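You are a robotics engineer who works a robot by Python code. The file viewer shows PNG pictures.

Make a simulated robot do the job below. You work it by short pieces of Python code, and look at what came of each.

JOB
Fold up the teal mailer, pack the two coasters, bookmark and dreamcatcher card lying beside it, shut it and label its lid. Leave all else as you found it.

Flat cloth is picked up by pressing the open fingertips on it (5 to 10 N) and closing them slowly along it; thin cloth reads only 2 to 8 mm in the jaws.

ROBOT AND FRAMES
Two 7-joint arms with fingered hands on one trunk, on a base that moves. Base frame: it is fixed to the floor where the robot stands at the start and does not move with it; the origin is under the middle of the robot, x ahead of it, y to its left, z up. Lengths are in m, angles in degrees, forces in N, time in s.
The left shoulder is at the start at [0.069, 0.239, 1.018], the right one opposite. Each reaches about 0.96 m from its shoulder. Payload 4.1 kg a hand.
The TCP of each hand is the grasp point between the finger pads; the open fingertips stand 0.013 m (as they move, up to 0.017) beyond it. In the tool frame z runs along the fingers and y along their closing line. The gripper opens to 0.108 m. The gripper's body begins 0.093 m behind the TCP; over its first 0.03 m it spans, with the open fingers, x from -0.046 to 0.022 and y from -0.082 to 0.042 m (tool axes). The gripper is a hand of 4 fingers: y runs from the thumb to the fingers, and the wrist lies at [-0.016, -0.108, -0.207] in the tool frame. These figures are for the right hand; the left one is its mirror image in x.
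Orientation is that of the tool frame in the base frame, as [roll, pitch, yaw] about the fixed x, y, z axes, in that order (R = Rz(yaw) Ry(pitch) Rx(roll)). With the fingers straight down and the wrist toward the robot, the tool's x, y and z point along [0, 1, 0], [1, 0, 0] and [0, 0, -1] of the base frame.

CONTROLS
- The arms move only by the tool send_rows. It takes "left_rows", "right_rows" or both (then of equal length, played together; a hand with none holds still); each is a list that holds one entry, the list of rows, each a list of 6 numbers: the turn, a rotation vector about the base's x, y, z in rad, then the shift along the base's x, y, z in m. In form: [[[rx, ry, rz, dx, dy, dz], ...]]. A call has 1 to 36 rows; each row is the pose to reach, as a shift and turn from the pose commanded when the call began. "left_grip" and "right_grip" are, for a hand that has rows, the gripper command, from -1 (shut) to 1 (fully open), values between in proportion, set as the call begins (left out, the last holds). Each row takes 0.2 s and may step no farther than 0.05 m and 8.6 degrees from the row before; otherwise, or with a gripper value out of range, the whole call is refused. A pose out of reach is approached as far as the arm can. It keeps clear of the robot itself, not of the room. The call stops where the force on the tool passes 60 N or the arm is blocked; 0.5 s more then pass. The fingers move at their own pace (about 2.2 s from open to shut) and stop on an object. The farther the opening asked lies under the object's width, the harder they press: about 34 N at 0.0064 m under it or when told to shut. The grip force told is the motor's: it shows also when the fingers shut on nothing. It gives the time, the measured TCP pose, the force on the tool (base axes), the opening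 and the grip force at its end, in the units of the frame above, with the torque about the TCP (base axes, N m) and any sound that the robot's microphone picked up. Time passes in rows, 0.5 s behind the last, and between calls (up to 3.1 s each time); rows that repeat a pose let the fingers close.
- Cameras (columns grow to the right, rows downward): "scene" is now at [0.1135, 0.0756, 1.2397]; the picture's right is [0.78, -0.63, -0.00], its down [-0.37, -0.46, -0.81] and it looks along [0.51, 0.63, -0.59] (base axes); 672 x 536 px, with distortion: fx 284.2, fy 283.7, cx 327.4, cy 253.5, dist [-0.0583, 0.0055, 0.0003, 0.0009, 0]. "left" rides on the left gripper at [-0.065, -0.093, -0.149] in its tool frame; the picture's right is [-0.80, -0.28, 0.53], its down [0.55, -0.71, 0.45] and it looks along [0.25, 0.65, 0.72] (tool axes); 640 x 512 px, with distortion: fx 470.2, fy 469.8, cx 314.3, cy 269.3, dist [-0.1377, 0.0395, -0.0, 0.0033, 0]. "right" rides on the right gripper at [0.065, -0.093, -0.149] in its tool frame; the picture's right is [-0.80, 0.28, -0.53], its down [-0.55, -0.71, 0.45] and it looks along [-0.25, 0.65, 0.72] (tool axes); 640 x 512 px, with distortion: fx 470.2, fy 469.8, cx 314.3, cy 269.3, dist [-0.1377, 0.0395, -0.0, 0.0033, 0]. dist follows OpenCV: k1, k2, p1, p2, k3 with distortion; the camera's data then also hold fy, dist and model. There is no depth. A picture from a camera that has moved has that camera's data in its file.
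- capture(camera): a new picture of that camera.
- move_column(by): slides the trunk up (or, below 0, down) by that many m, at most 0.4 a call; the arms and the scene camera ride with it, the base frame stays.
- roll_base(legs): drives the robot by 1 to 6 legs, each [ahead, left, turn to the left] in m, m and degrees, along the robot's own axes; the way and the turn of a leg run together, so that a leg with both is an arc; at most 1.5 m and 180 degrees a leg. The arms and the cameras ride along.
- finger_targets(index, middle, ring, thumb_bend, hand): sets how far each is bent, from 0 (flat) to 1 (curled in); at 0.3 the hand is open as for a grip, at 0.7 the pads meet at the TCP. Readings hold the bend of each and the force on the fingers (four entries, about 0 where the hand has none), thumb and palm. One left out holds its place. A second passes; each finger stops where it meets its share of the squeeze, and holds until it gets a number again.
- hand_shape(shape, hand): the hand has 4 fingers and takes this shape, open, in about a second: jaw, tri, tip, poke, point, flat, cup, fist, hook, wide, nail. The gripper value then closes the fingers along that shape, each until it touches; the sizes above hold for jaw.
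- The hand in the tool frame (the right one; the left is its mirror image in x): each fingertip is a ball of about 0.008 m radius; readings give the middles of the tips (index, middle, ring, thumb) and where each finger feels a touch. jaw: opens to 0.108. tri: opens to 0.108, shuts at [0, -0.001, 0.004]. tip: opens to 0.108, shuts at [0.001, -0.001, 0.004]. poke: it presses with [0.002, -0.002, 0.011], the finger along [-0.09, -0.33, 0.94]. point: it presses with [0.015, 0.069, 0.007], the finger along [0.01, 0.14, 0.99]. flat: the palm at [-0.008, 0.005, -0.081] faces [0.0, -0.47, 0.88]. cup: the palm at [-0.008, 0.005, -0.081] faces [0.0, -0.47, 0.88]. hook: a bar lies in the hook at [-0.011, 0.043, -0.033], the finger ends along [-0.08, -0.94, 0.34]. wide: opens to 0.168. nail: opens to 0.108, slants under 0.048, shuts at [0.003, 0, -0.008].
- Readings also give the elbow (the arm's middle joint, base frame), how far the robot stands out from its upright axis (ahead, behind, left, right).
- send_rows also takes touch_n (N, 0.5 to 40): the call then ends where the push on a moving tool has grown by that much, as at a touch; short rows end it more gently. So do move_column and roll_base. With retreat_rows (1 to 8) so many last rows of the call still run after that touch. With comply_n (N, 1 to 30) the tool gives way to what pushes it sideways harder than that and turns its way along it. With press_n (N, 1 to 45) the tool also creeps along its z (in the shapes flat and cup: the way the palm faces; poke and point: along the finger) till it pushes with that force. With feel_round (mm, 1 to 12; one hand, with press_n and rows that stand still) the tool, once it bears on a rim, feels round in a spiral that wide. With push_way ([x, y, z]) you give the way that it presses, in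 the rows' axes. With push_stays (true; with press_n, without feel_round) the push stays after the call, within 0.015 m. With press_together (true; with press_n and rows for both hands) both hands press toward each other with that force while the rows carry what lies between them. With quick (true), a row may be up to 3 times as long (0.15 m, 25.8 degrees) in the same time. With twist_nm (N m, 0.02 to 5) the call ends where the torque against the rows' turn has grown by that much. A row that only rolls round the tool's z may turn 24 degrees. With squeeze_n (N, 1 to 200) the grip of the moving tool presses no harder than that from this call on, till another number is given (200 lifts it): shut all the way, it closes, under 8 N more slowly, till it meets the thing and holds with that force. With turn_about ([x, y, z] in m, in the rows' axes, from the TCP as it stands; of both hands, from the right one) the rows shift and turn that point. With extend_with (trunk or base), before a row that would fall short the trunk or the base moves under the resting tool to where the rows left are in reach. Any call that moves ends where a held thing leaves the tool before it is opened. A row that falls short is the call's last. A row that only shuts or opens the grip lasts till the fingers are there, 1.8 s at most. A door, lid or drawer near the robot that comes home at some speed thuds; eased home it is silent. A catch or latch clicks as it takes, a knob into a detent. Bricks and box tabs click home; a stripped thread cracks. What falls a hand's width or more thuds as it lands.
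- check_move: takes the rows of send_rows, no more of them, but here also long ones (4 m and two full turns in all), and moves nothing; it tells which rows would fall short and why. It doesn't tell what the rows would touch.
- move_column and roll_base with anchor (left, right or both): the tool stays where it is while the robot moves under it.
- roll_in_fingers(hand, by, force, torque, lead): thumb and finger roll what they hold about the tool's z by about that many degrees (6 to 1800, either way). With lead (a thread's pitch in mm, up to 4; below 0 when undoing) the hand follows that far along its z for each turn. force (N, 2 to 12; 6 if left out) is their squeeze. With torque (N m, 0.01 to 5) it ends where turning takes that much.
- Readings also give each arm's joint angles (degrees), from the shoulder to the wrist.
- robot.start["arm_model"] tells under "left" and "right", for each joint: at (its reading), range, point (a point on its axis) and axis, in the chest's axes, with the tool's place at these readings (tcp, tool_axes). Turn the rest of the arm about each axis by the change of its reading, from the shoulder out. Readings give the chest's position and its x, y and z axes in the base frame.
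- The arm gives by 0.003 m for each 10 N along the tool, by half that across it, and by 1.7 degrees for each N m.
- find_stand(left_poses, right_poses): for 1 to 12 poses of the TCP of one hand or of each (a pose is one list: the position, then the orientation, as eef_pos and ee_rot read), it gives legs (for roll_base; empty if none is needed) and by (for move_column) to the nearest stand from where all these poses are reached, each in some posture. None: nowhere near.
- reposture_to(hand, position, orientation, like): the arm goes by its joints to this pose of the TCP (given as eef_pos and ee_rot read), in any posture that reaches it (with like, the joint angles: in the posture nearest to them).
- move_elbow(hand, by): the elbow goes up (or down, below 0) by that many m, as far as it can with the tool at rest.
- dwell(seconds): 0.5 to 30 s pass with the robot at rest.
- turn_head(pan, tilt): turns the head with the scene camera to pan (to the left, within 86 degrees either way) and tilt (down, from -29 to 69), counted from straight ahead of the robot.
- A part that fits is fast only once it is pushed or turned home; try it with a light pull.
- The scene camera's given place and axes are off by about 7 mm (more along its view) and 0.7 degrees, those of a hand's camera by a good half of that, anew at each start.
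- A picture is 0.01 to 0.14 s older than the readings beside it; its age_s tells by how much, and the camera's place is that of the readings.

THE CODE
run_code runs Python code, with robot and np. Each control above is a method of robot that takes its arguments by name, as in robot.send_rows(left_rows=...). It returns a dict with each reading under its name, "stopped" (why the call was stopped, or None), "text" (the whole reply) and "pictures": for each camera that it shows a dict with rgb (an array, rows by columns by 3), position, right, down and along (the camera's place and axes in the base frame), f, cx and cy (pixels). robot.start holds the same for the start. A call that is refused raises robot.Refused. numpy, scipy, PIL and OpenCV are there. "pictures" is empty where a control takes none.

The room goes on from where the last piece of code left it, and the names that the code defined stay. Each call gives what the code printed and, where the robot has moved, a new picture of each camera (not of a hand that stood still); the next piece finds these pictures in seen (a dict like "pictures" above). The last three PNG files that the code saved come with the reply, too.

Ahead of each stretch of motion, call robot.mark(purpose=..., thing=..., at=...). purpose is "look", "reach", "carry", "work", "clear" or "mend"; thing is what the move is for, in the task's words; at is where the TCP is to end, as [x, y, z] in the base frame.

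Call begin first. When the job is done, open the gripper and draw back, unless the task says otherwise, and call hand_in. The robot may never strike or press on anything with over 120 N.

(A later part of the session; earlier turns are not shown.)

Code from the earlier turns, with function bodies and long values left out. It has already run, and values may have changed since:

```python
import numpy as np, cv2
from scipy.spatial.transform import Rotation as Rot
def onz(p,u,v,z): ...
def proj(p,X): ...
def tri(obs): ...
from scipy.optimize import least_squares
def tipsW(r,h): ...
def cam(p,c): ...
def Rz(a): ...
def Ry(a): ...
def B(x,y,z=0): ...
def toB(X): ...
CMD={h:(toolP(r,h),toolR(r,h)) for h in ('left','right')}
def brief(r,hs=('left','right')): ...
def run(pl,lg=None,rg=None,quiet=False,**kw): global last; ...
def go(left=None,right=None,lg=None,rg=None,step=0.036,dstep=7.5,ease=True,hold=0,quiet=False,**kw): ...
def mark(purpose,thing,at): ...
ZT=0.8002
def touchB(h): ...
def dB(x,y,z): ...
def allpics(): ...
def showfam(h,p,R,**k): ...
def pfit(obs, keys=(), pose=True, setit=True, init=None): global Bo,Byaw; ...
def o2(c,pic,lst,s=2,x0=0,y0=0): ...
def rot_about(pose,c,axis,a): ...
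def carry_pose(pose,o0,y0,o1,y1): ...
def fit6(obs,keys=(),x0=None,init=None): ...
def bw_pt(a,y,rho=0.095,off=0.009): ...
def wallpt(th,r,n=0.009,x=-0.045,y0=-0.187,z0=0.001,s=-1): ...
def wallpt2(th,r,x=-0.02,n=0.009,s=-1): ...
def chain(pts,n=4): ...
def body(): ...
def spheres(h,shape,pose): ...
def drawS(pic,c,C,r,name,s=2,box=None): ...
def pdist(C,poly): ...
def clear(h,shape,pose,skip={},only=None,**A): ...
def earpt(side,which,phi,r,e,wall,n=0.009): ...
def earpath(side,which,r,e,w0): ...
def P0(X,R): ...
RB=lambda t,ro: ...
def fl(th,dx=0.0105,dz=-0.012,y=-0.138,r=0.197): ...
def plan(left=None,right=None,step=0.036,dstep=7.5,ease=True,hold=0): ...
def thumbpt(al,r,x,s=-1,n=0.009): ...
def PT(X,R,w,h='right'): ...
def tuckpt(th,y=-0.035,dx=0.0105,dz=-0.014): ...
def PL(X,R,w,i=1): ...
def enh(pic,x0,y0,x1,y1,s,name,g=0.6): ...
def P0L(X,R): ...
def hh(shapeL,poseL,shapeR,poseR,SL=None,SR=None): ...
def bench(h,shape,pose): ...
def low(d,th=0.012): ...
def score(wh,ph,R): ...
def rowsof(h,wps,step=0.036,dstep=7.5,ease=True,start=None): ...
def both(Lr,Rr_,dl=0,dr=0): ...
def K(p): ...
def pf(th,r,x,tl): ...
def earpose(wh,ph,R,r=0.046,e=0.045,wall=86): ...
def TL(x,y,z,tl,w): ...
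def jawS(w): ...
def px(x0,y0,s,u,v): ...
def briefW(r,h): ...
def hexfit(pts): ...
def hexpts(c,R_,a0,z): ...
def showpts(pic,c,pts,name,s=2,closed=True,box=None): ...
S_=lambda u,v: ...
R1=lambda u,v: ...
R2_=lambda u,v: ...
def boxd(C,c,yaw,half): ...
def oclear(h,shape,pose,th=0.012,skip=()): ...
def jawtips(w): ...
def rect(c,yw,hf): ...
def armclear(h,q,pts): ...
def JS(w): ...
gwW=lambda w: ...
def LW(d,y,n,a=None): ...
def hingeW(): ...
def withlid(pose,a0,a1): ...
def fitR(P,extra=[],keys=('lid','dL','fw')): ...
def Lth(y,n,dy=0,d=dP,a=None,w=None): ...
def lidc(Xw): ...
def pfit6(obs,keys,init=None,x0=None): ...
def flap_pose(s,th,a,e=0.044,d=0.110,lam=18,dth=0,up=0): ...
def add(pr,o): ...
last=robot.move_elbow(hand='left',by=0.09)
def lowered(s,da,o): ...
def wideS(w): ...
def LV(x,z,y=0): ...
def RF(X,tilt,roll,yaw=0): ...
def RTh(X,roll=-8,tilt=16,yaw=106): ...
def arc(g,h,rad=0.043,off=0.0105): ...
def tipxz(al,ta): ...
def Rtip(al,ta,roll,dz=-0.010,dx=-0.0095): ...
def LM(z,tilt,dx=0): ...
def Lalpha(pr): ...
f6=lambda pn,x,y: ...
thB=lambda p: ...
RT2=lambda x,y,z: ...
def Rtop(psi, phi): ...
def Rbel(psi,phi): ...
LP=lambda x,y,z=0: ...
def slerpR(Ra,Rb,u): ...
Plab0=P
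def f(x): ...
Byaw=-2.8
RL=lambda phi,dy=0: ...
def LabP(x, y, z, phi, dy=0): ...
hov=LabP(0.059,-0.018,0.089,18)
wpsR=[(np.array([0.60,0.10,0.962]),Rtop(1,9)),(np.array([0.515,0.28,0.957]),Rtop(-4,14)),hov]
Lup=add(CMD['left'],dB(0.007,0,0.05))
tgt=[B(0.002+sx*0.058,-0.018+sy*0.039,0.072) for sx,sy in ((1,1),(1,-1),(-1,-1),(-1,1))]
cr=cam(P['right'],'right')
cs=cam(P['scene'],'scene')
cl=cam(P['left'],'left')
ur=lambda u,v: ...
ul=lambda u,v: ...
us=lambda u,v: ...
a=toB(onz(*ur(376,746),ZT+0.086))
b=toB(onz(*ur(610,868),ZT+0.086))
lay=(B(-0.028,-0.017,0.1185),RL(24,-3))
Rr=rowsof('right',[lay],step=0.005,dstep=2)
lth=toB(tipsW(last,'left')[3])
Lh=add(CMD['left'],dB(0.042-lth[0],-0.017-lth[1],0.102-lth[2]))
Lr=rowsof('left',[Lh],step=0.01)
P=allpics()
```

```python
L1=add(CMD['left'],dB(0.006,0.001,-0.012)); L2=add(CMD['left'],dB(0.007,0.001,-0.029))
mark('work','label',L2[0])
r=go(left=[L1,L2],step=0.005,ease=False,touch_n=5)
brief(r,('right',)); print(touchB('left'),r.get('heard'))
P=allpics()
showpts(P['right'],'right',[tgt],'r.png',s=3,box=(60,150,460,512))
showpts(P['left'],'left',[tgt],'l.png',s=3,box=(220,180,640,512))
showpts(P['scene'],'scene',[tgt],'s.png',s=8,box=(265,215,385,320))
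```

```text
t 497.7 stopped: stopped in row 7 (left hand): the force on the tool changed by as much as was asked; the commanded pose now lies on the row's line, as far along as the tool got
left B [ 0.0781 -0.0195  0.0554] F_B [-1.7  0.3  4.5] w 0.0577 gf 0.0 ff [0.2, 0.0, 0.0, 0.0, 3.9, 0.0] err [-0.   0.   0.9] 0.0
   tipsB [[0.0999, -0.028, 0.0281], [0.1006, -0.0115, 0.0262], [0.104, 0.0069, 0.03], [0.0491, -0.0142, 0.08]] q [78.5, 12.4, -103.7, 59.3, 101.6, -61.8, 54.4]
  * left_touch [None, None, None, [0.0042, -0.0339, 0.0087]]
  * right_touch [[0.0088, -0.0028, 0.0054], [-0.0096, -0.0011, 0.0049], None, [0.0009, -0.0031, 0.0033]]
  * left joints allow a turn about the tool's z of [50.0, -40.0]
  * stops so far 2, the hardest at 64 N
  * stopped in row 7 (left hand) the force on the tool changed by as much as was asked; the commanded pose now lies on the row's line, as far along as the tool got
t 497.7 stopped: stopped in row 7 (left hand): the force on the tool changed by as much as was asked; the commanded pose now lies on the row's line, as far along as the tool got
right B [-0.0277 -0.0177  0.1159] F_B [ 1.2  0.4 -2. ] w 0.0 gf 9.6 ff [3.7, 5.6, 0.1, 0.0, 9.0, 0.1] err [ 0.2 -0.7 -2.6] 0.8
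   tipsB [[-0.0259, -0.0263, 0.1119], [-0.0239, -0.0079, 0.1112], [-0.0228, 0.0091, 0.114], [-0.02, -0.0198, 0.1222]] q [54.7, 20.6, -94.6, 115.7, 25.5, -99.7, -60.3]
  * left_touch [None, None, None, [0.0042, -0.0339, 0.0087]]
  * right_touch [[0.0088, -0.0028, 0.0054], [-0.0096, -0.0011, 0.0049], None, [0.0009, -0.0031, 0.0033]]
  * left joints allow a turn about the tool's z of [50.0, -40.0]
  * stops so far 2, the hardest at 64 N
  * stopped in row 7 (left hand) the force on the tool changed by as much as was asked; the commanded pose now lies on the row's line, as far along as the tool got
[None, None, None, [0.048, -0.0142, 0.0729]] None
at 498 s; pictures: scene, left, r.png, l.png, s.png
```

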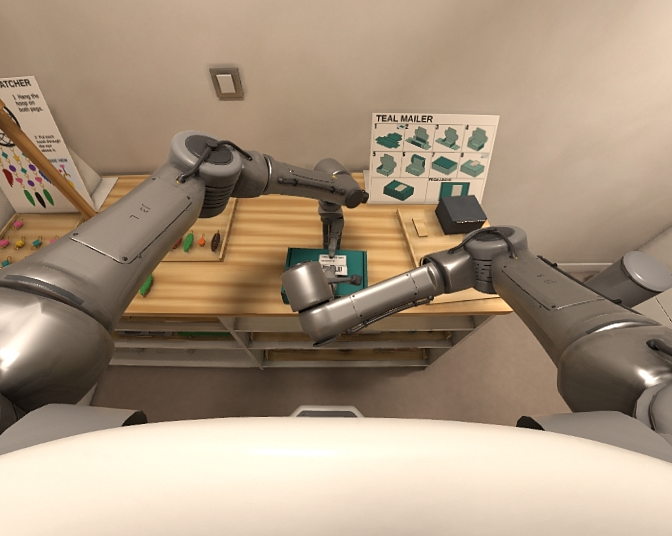

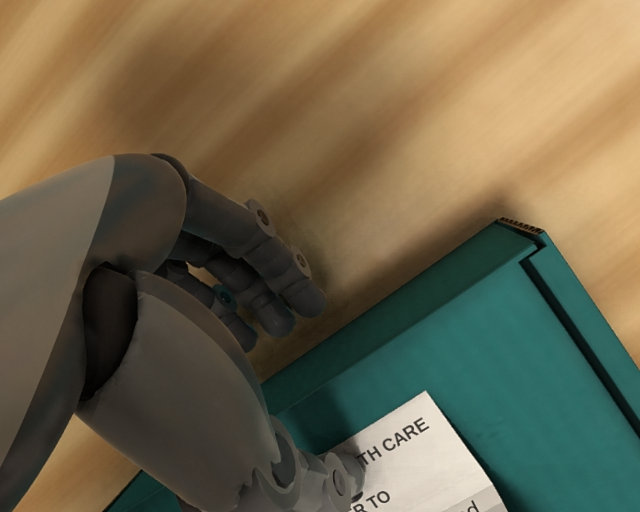

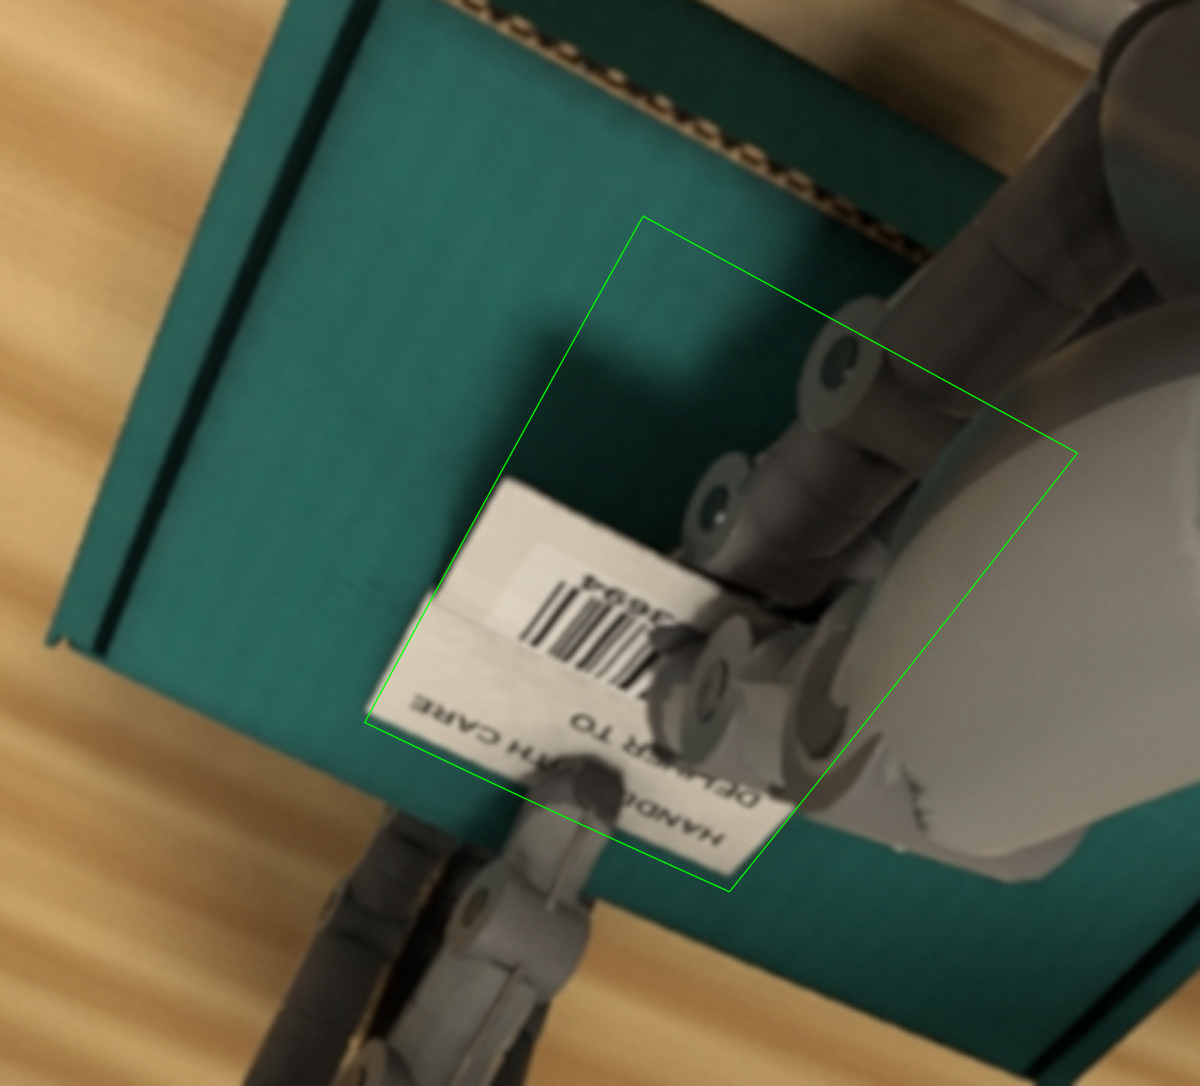

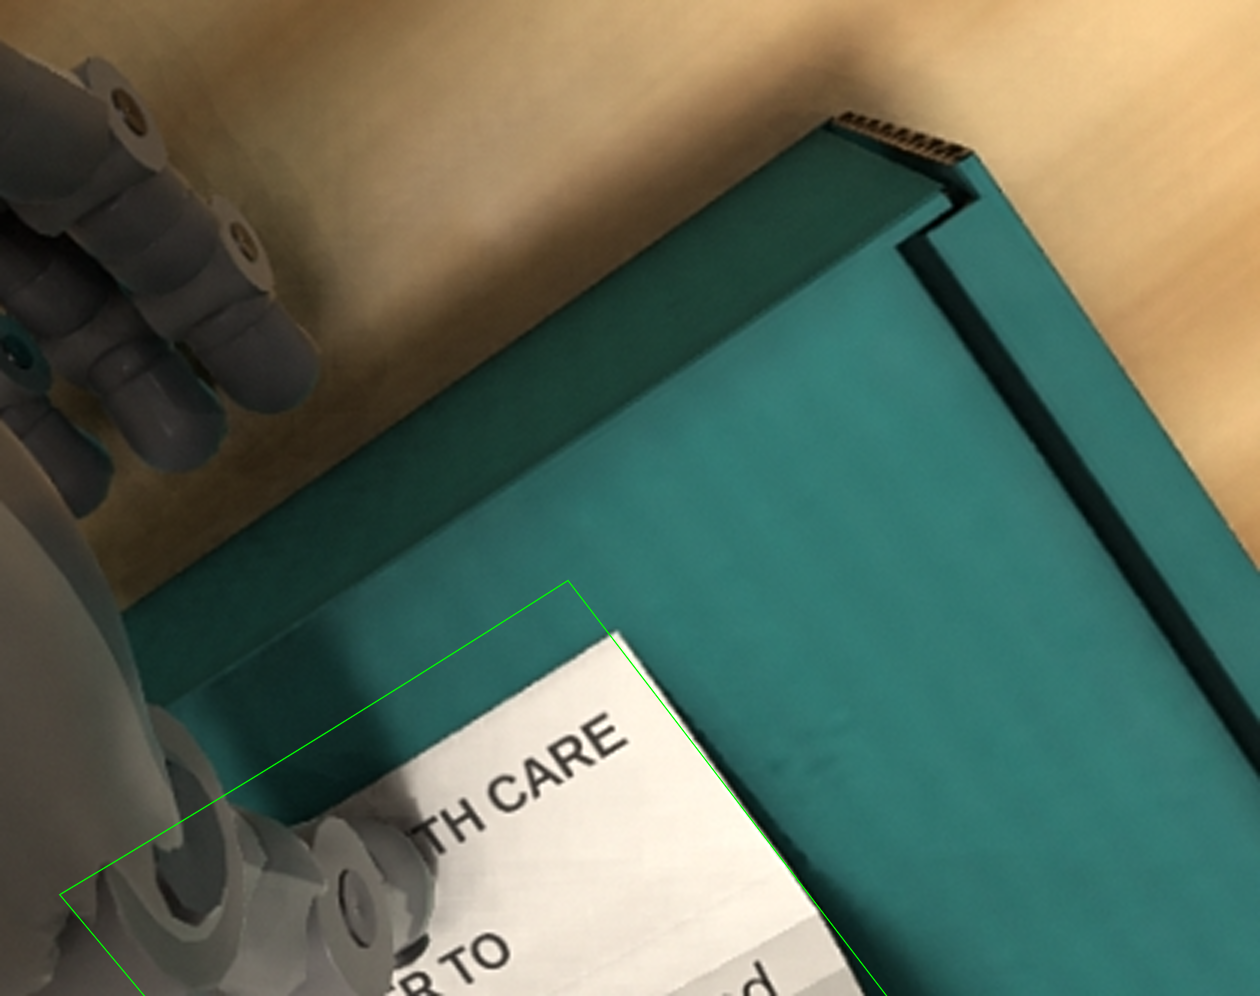

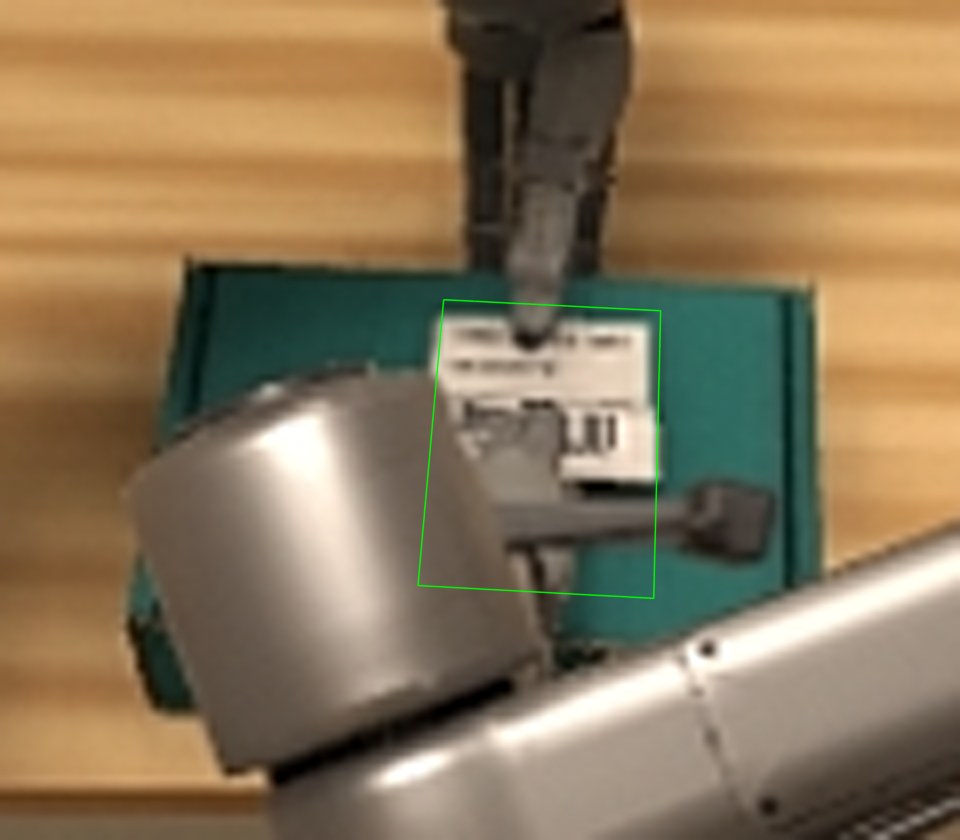

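```python
cr=cam(P['right'],'right'); cl=cam(P['left'],'left')
ur=lambda u,v:(cr,60+u/3-.5,150+v/3-.5); ul=lambda u,v:(cl,220+u/3-.5,180+v/3-.5)
z=ZT+0.073
for n,o in [('R lab BR',ur(366,712)),('R lab BL',ur(732,877)),('R lid BR',ur(108,657)),('R lid BL',ur(1025,1072)),('R front inner',ur(440,8)),('R front inner2',ur(900,258)),('L lab BR',ul(619,631)),('L lab edge',ul(300,822)),('L lab fold',ul(818,913)),('L lid BR',ul(897,247)),('L lid back',ul(170,705))]:
    print(n,toB(onz(*o,z)).round(4))
```

```text
R lab BR [ 0.0565 -0.0576  0.073 ]
R lab BL [0.0552 0.0192 0.073 ]
R lid BR [ 0.0732 -0.1053  0.073 ]
R lid BL [0.073  0.0997 0.073 ]
R front inner [-0.0696 -0.0968  0.073 ]
R front inner2 [-0.0701 -0.0208  0.073 ]
L lab BR [ 0.0523 -0.0584  0.073 ]
L lab edge [ 0.0526 -0.0132  0.073 ]
L lab fold [ 0.0107 -0.0568  0.073 ]
L lid BR [ 0.0705 -0.1057  0.073 ]
L lid back [ 0.0732 -0.0094  0.073 ]
at 498 s; pictures: none, as the robot has not moved
```

```python
p0=CMD['right']
wps=[add(p0,dB(-0.012,0,0.002)),(p0[0]+dB(-0.05,0,0.004),RL(27,-3)),(p0[0]+dB(-0.068,0,0.006),RL(34,-2))]
Rr=[p0]*2+rowsof('right',wps,step=0.014,dstep=4)
Lr=rowsof('left',[add(CMD['left'],dB(0,0,-0.003))],step=0.0015,ease=False)
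print([low(clear('right',JS(0.014),p,only=['lid','fw'])) for p in Rr])
mark('clear','label',wps[-1][0])
r=run(both(Lr,Rr),rg=gwW(0.014))
print(touchB('left'),r.get('heard'))
P=allpics()
showpts(P['right'],'right',[tgt],'r.png',s=3,box=(0,150,460,512))
showpts(P['scene'],'scene',[tgt],'s.png',s=8,box=(265,215,385,320))
```

```text
[{'fw': (0.0082, 7), 'lid': (0.0105, 6)}, {'fw': (0.0082, 7), 'lid': (0.0105, 6)}, {'fw': (0.0102, 18)}, {}, {}, {}, {}, {}, {}]
t 500.0 stopped: None
left B [ 0.0782 -0.0203  0.0537] F_B [-1.4 -0.   7. ] w 0.0553 gf 0.0 ff [0.0, 0.0, 0.0, 0.0, 7.4, 0.1] err [ 0.  -0.9  2.2] 0.1
   tipsB [[0.0999, -0.0289, 0.0264], [0.1007, -0.0124, 0.0245], [0.104, 0.006, 0.0282], [0.0506, -0.0162, 0.0753]] q [78.1, 11.9, -103.6, 58.2, 101.6, -62.0, 53.7]
right B [-0.0974 -0.0179  0.1228] F_B [-0.1  0.  -1.1] w 0.0148 gf 0.1 ff [0.1, 0.7, 0.1, 0.0, 0.1, 0.1] err [-1.4 -0.9 -1.7] 0.6
   tipsB [[-0.103, -0.0273, 0.109], [-0.1013, -0.0079, 0.1084], [-0.1023, 0.0091, 0.1089], [-0.0871, -0.0182, 0.1339]] q [54.7, 20.4, -93.8, 124.6, 35.2, -102.7, -56.1]
  * left_touch [None, None, None, [0.0033, -0.0315, 0.0057]]
  * right_touch [None, [-0.0103, 0.0081, 0.0043], None, None]
  * left joints allow a turn about the tool's z of [50.0, -40.0]
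  * right joints allow a turn about the tool's z of [220.0, -110.0]
  * stops so far 2, the hardest at 64 N
[None, None, None, [0.0519, -0.0161, 0.0718]] None
at 500 s; pictures: scene, right, r.png, s.png
```

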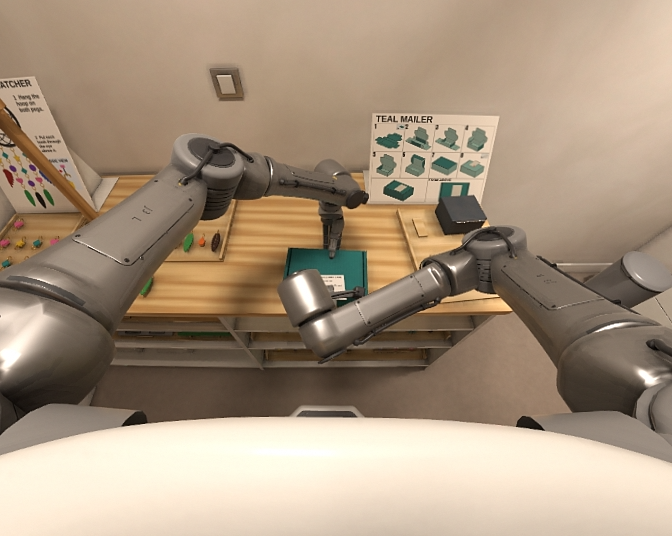

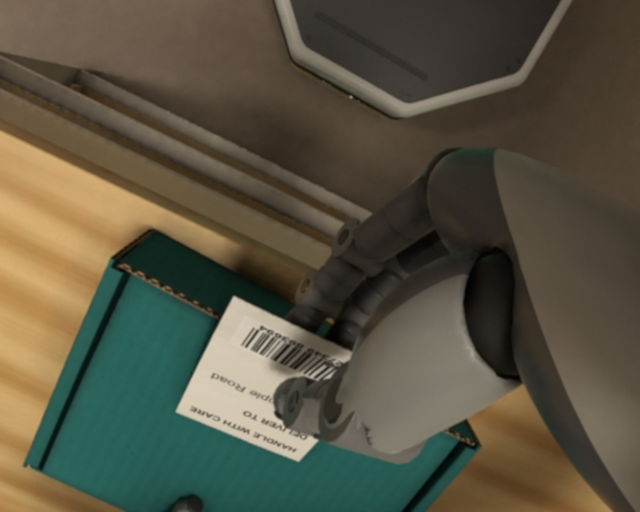

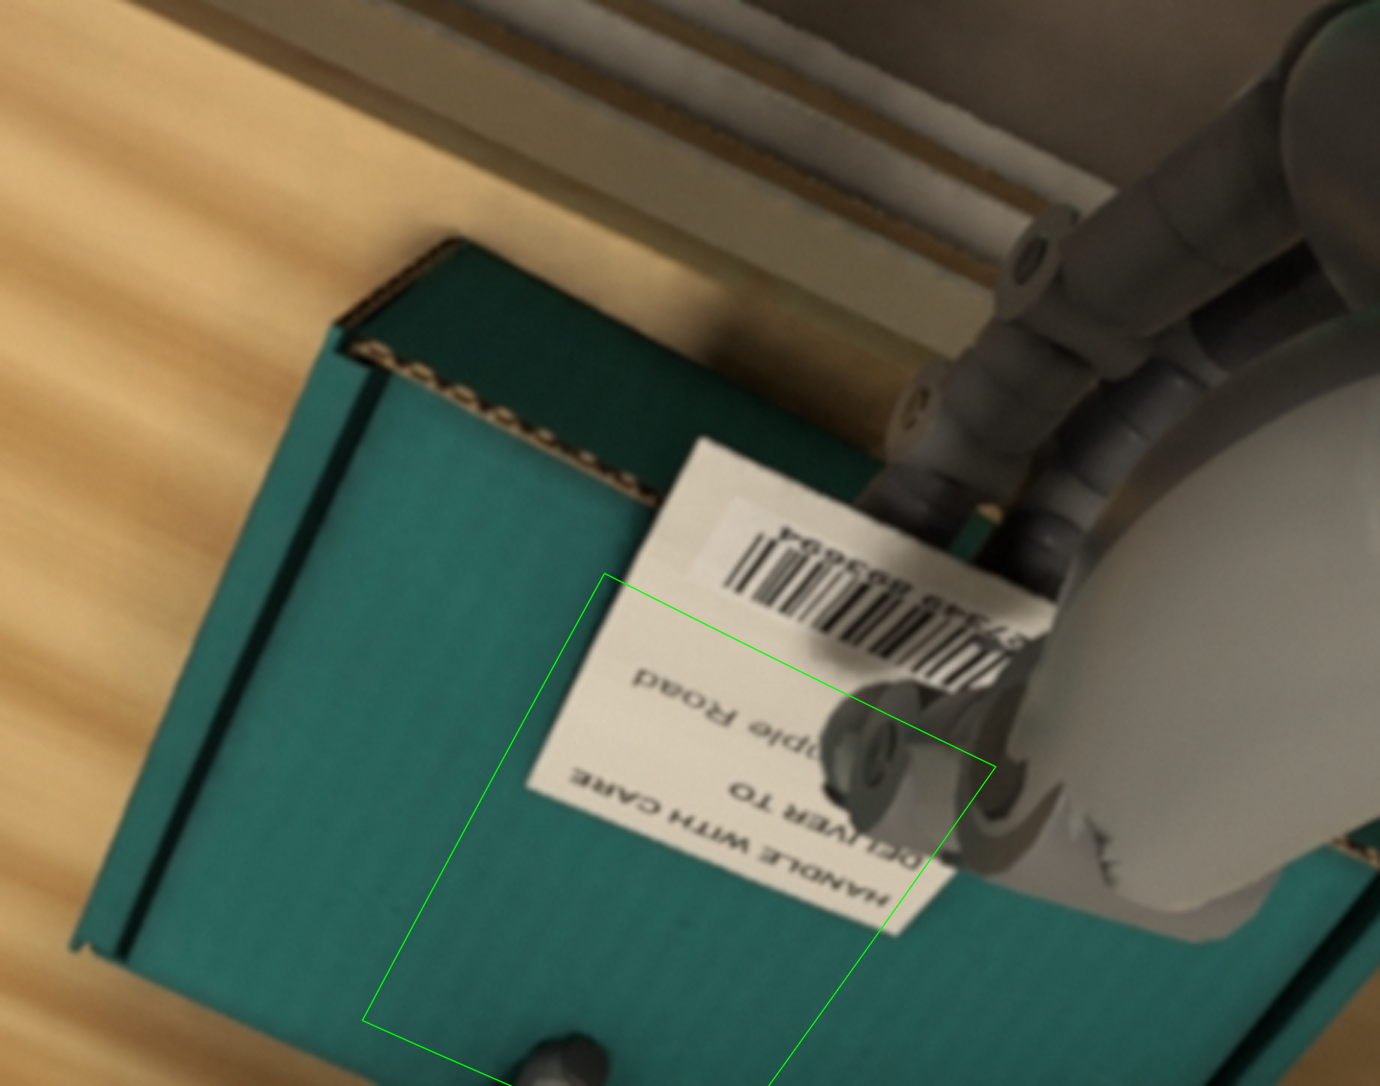

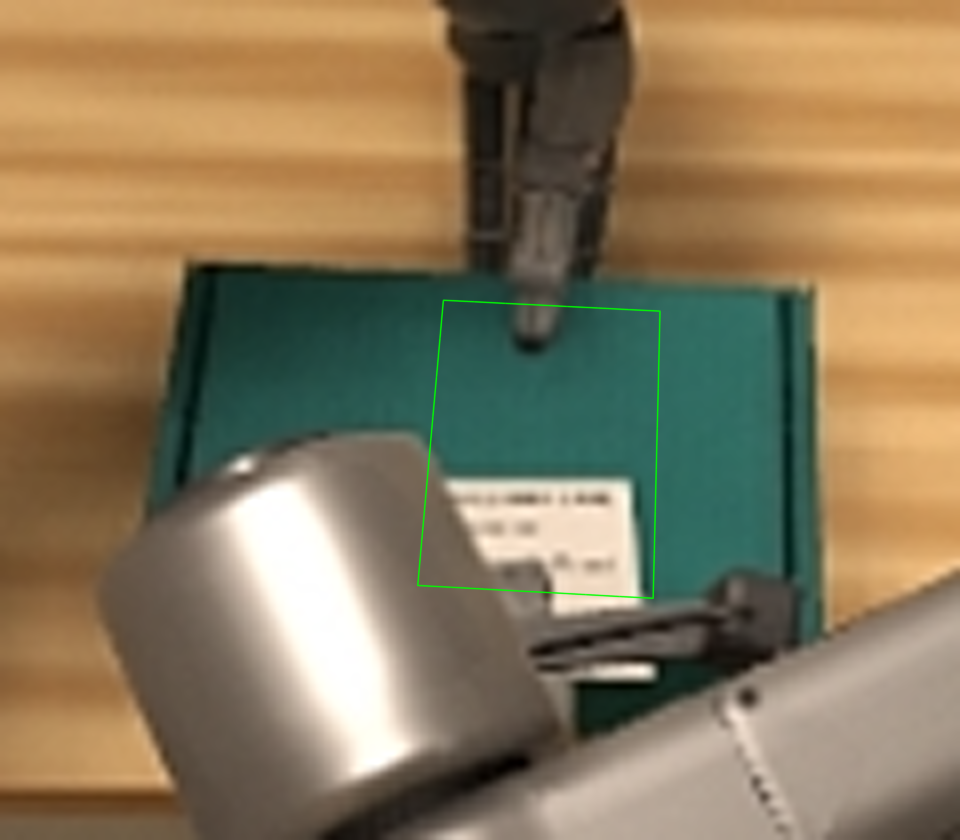

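```python
p0=CMD['right']
mark('mend','label',B(-0.028,-0.017,0.132))
lth=toB(tipsW(last,'left')[3])
Lh=add(CMD['left'],dB(-0.004,0,0.045))
Lr=rowsof('left',[Lh],step=0.012)
r=run(both(Lr,[p0]*6),rg=-1,quiet=True); briefW(r,'right')
P=allpics()
showpts(P['right'],'right',[tgt],'r.png',s=3,box=(0,150,460,512))
showpts(P['left'],'left',[tgt],'l.png',s=2)
```

```text
t 501.7 stopped: None | heard None
right W [0.4432 0.4439 0.9232] F [-1.1  1.   0.3] w 0.0021 gf 7.2 ff [3.4, 0.5, 0.0, 0.0, 4.3, 0.1] err [-1.3 -1.  -1.5] 0.7 q [54.7, 20.4, -93.8, 124.8, 35.2, -102.9, -56.0]
  tips [[0.4435, 0.4359, 0.9165], [0.4397, 0.4542, 0.9109], [0.4452, 0.4702, 0.9168], [0.4485, 0.4422, 0.9264]]
  touch [[0.445, 0.4374, 0.9211], [0.4427, 0.4553, 0.9162], None, [0.4448, 0.4395, 0.9217]]
at 502 s; pictures: scene, right, left, r.png, l.png
```

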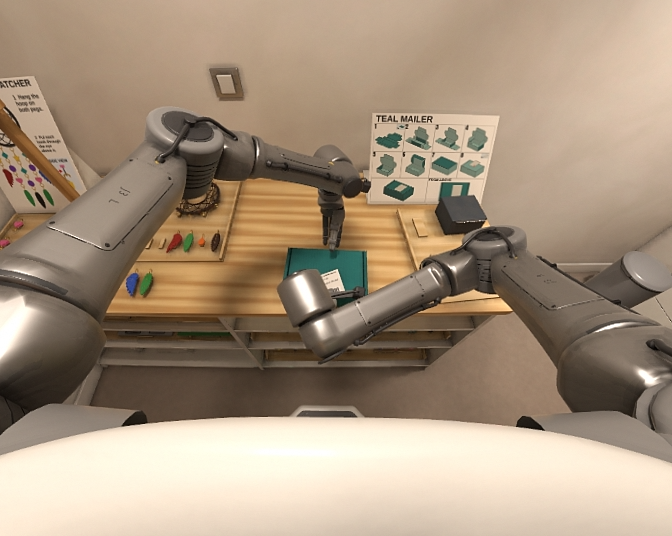

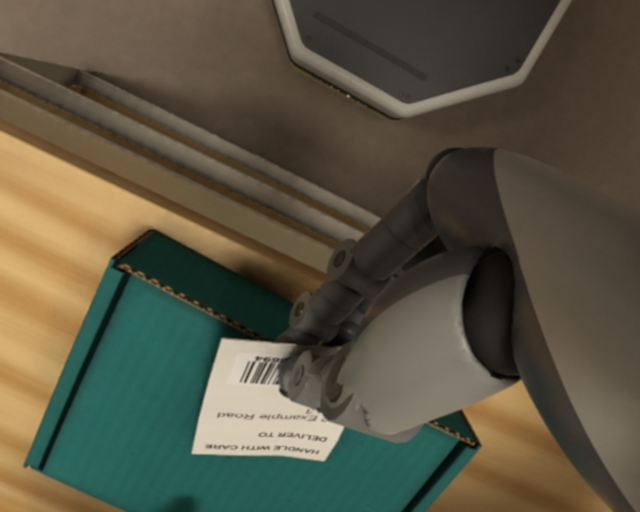

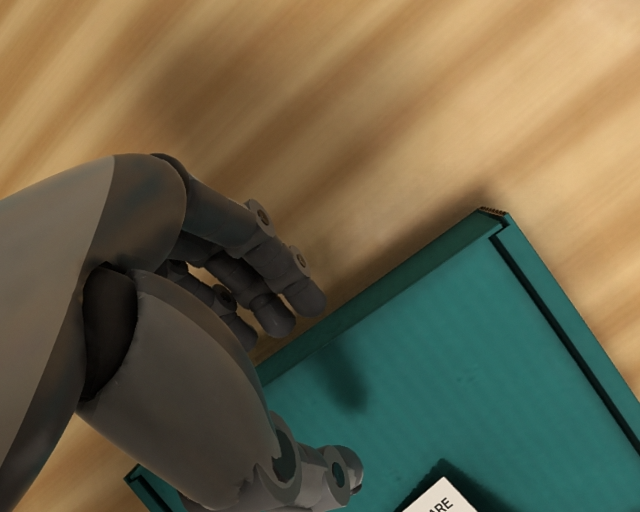

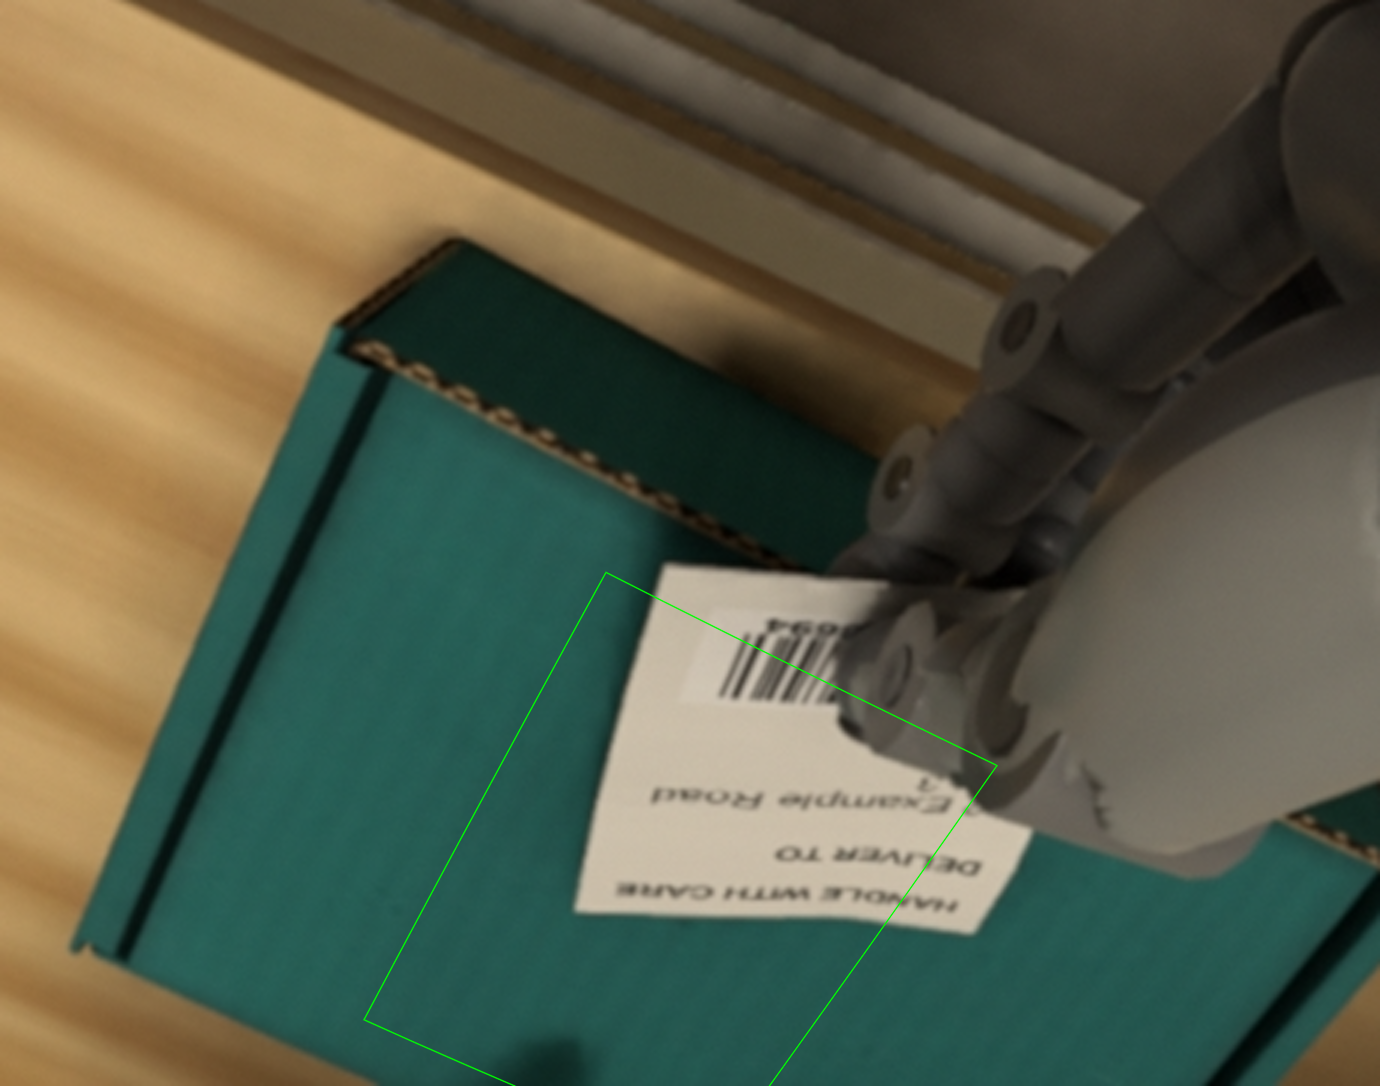

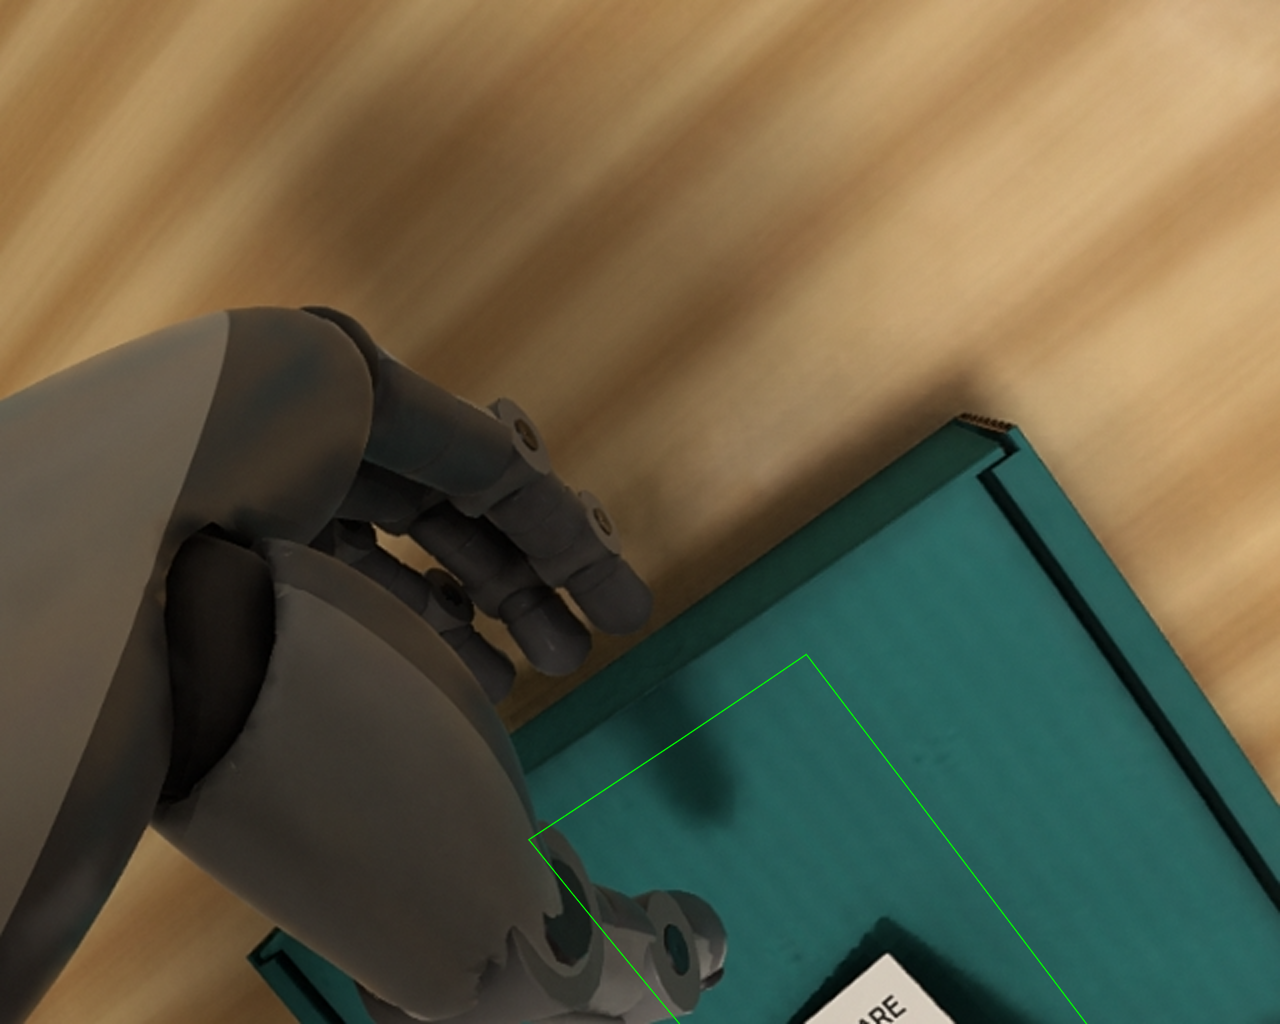

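```python
P=allpics()
c=robot.capture(camera='right'); print({k:v for k,v in c.items() if k.startswith('right') and k!='pictures'}); print(c.get('time'))
showpts(P['right'],'right',[tgt],'r.png',s=3,box=(0,150,460,512))
showpts(P['left'],'left',[tgt],'l.png',s=2)
showpts(P['scene'],'scene',[tgt],'s.png',s=8,box=(265,215,385,320))
```

```text
{}
None
at 502 s; pictures: r.png, l.png, s.png
```

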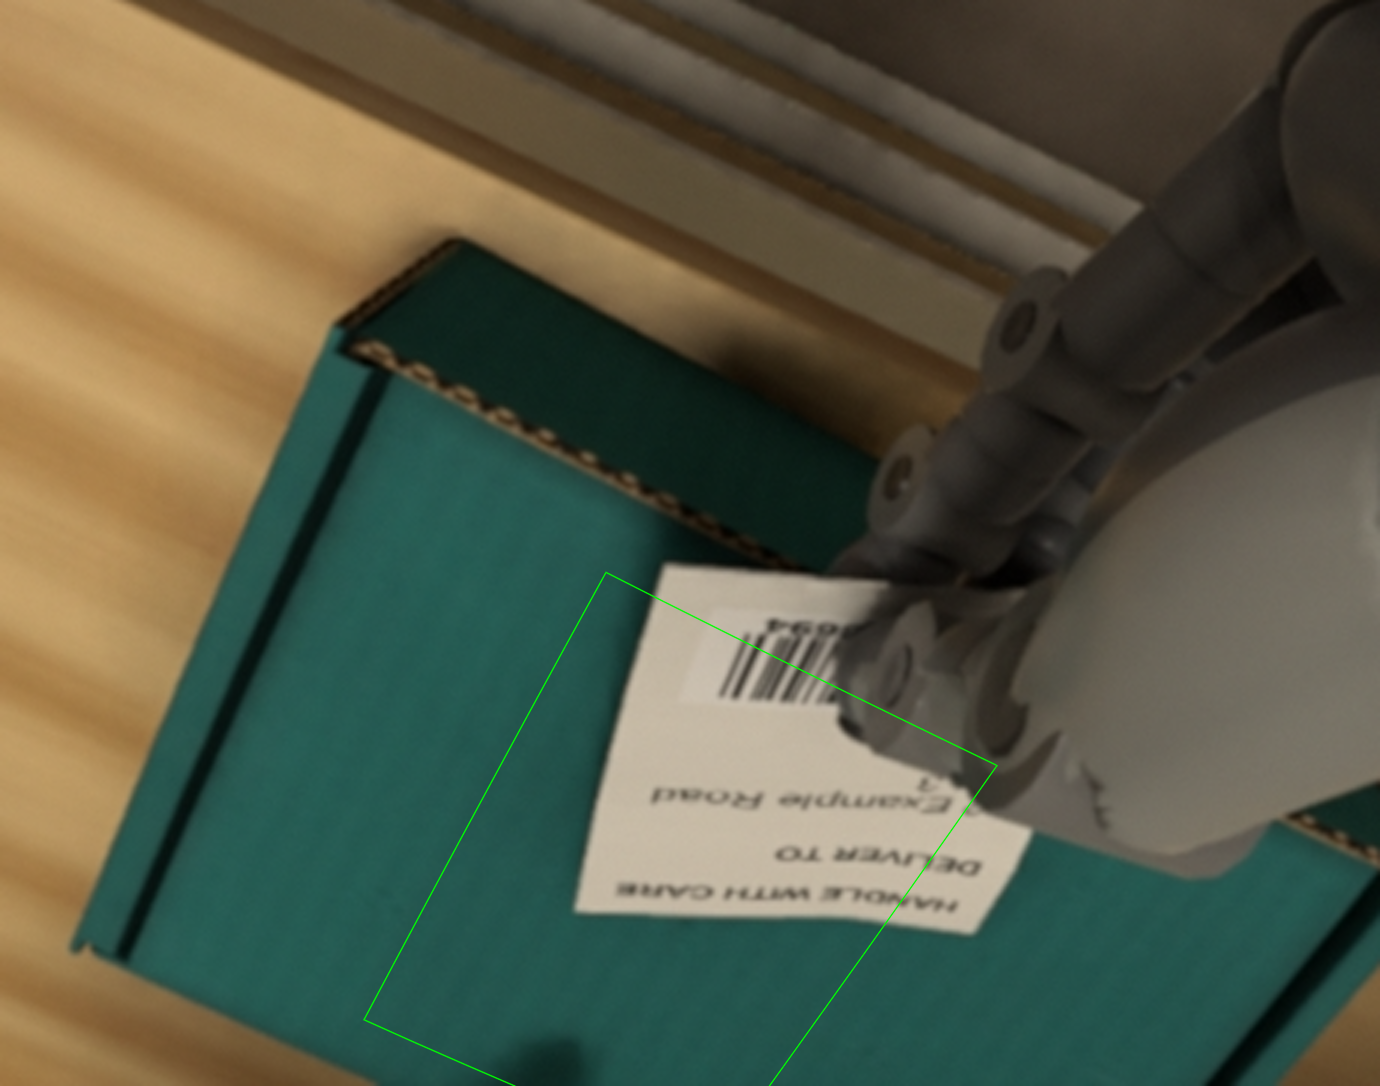

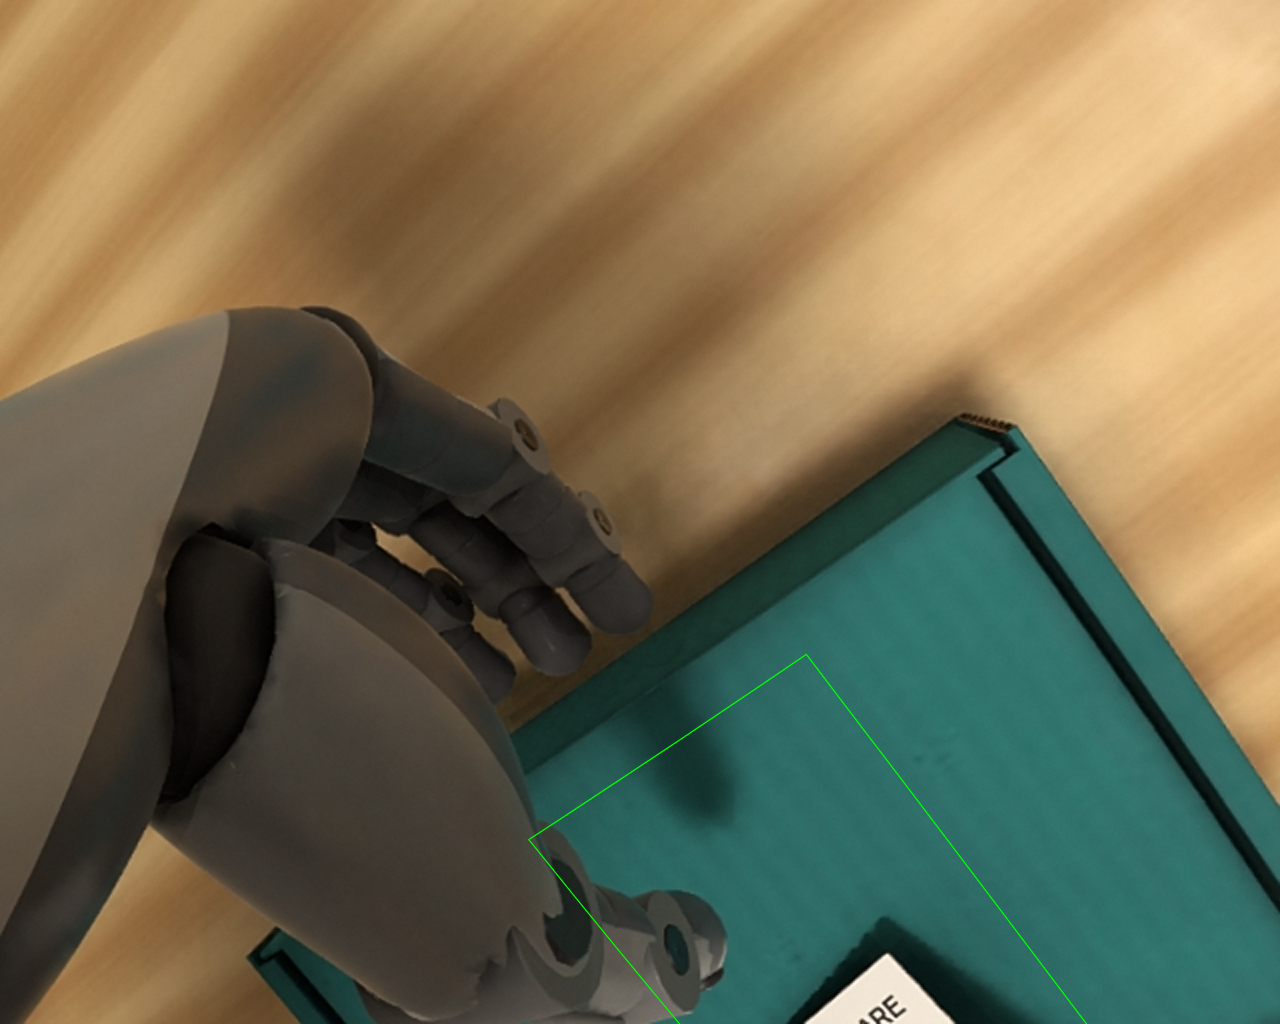

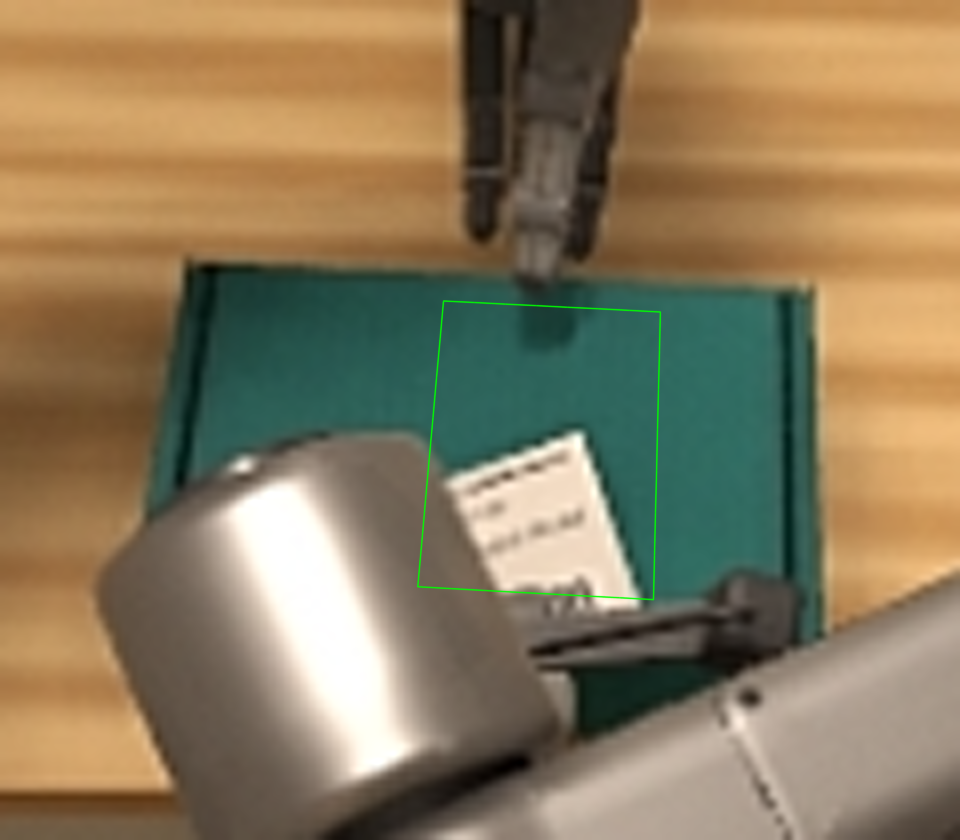

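```python
c0=cam(Plab0['right'],'right')
def labxy(u,v):
    X=onz(c0,60+u/4-.5,260+v/4-.5,0.8814); return ((X-np.array([0.7576,0.0061,0.8814]))@Rz(5.71))[:2]
FE={k:labxy(*uv) for k,uv in dict(H=(585,833),E=(262,668),D=(622,805),O=(428,708),d=(338,592),bf=(462,505),bn=(520,435),n4=(535,430),FR=(483,322),BR=(209,668),BL=(591,871)).items()}
FE['FL']=np.array([FE['FR'][0],FE['BL'][1]])
print({k:v.round(4) for k,v in FE.items()})
s3=0.0195
def chainpt(x,q):
    # x: pos(3) of the near/middle fold's centre, rotvec(3) of near segment, two bends (down +)
    R=Rot.from_rotvec(x[3:6]).as_matrix(); s=q[0]+s3; p=np.zeros(3); a=0
    if s<=0: p=np.array([s,0,0.])
    else:
        a=x[6]; l=min(s,2*s3); p=l*np.array([np.cos(a),0,-np.sin(a)])
        if s>2*s3: a+=x[7]; p=p+(s-2*s3)*np.array([np.cos(a),0,-np.sin(a)])
    return x[:3]+R@(p+[0,q[1],0])
def chainfit(obs,x0,extra=None):
    def f(x):
        o=[]
        for k,(c,u,v),w in obs: o+=list(w*(proj(c,chainpt(x,FE[k])[None])[0]-[u,v]))
        return np.r_[o,x[6:]*0.5,(extra(x) if extra else [])]
    s=least_squares(f,x0,x_scale=[.01]*3+[.1]*5); print('res',s.fun.round(1)); return s.x
def chainshow(x):
    R=Rot.from_rotvec(x[3:6]).as_matrix(); e=Rot.from_matrix(Rz(-Byaw)@R).as_euler('ZYX',degrees=True)
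    print('near seg yaw,pitch(down+),roll(left up+)',e.round(1),'bends',np.degrees(x[6:]).round(1))
    for k in ('FR','FL','BR','BL'): print(k,toB(chainpt(x,FE[k])).round(4))
cr=cam(P['right'],'right'); cl=cam(P['left'],'left'); cs=cam(P['scene'],'scene')
ur=lambda u,v:(cr,u/3-.5,150+v/3-.5)
obs=[(k,ur(*uv),1) for k,uv in dict(H=(958,908),E=(617,888),D=(980,868),O=(775,853),d=(652,795),bf=(722,697),bn=(750,635),n4=(767,625),FR=(664,563),BR=(575,912),BL=(975,935)).items()]
obs+=[('BR',(cl,888/2-.5,953/2-.5),0.25),('BR',(cs,265+583/8-.5,215+432/8-.5),0.5)]
pin=np.array([0.445,0.4385,0.9214])
def pe(x):
    R=Rot.from_rotvec(x[3:6]).as_matrix(); return [700*((pin-x[:3])@R)[2]]
x=chainfit(obs,np.r_[B(-0.07,-0.01,0.105),Rot.from_matrix(Rz(15)@Ry(25)).as_rotvec(),0,0],pe); chainshow(x)
Rn=Rot.from_rotvec(x[3:6]).as_matrix()
print('pinch in label',((pin-x[:3])@Rn-[s3,0,0]).round(4),'tips',((tipsW(last,'right')-x[:3])@Rn-[s3,0,0]).round(4))
```

```text
{'H': array([0.0481, 0.0323]), 'E': array([ 0.0504, -0.0321]), 'D': array([0.0336, 0.0324]), 'O': array([ 0.0354, -0.0056]), 'd': array([ 0.0173, -0.0305]), 'bf': array([-0.0203, -0.0246]), 'bn': array([-0.0418, -0.025 ]), 'n4': array([-0.0445, -0.0239]), 'FR': array([-0.0588, -0.0393]), 'BR': array([ 0.0593, -0.0394]), 'BL': array([0.0594, 0.0394]), 'FL': array([-0.0588,  0.0394])}
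res [ 0.6 -1.  -0.9  0.5  1.2 -0.6  0.4  1.8 -0.7 -0.8  1.5 -0.1  0.8 -0.3 -0.6  0.4 -0.5 -0.5 -2.2 -0.6  0.7  0.1 -2.3 -3.   0.5 -0.5 -0.  -0.1 -1.9]
near seg yaw,pitch(down+),roll(left up+) [ 10.2  34.1 -12.1] bends [ -3.5 -10.3]
FR [-0.096  -0.0547  0.1367]
FL [-0.1188  0.0194  0.123 ]
BR [ 0.0052 -0.0339  0.0808]
BL [-0.0175  0.0402  0.067 ]
pinch in label [-0.0448 -0.0074 -0.0026] tips [[-0.0436 -0.0087 -0.0081]
 [-0.0416  0.0107 -0.0095]
 [-0.0387  0.0236  0.0026]
 [-0.0444 -0.0056  0.0042]]
at 502 s; pictures: none, as the robot has not moved
```

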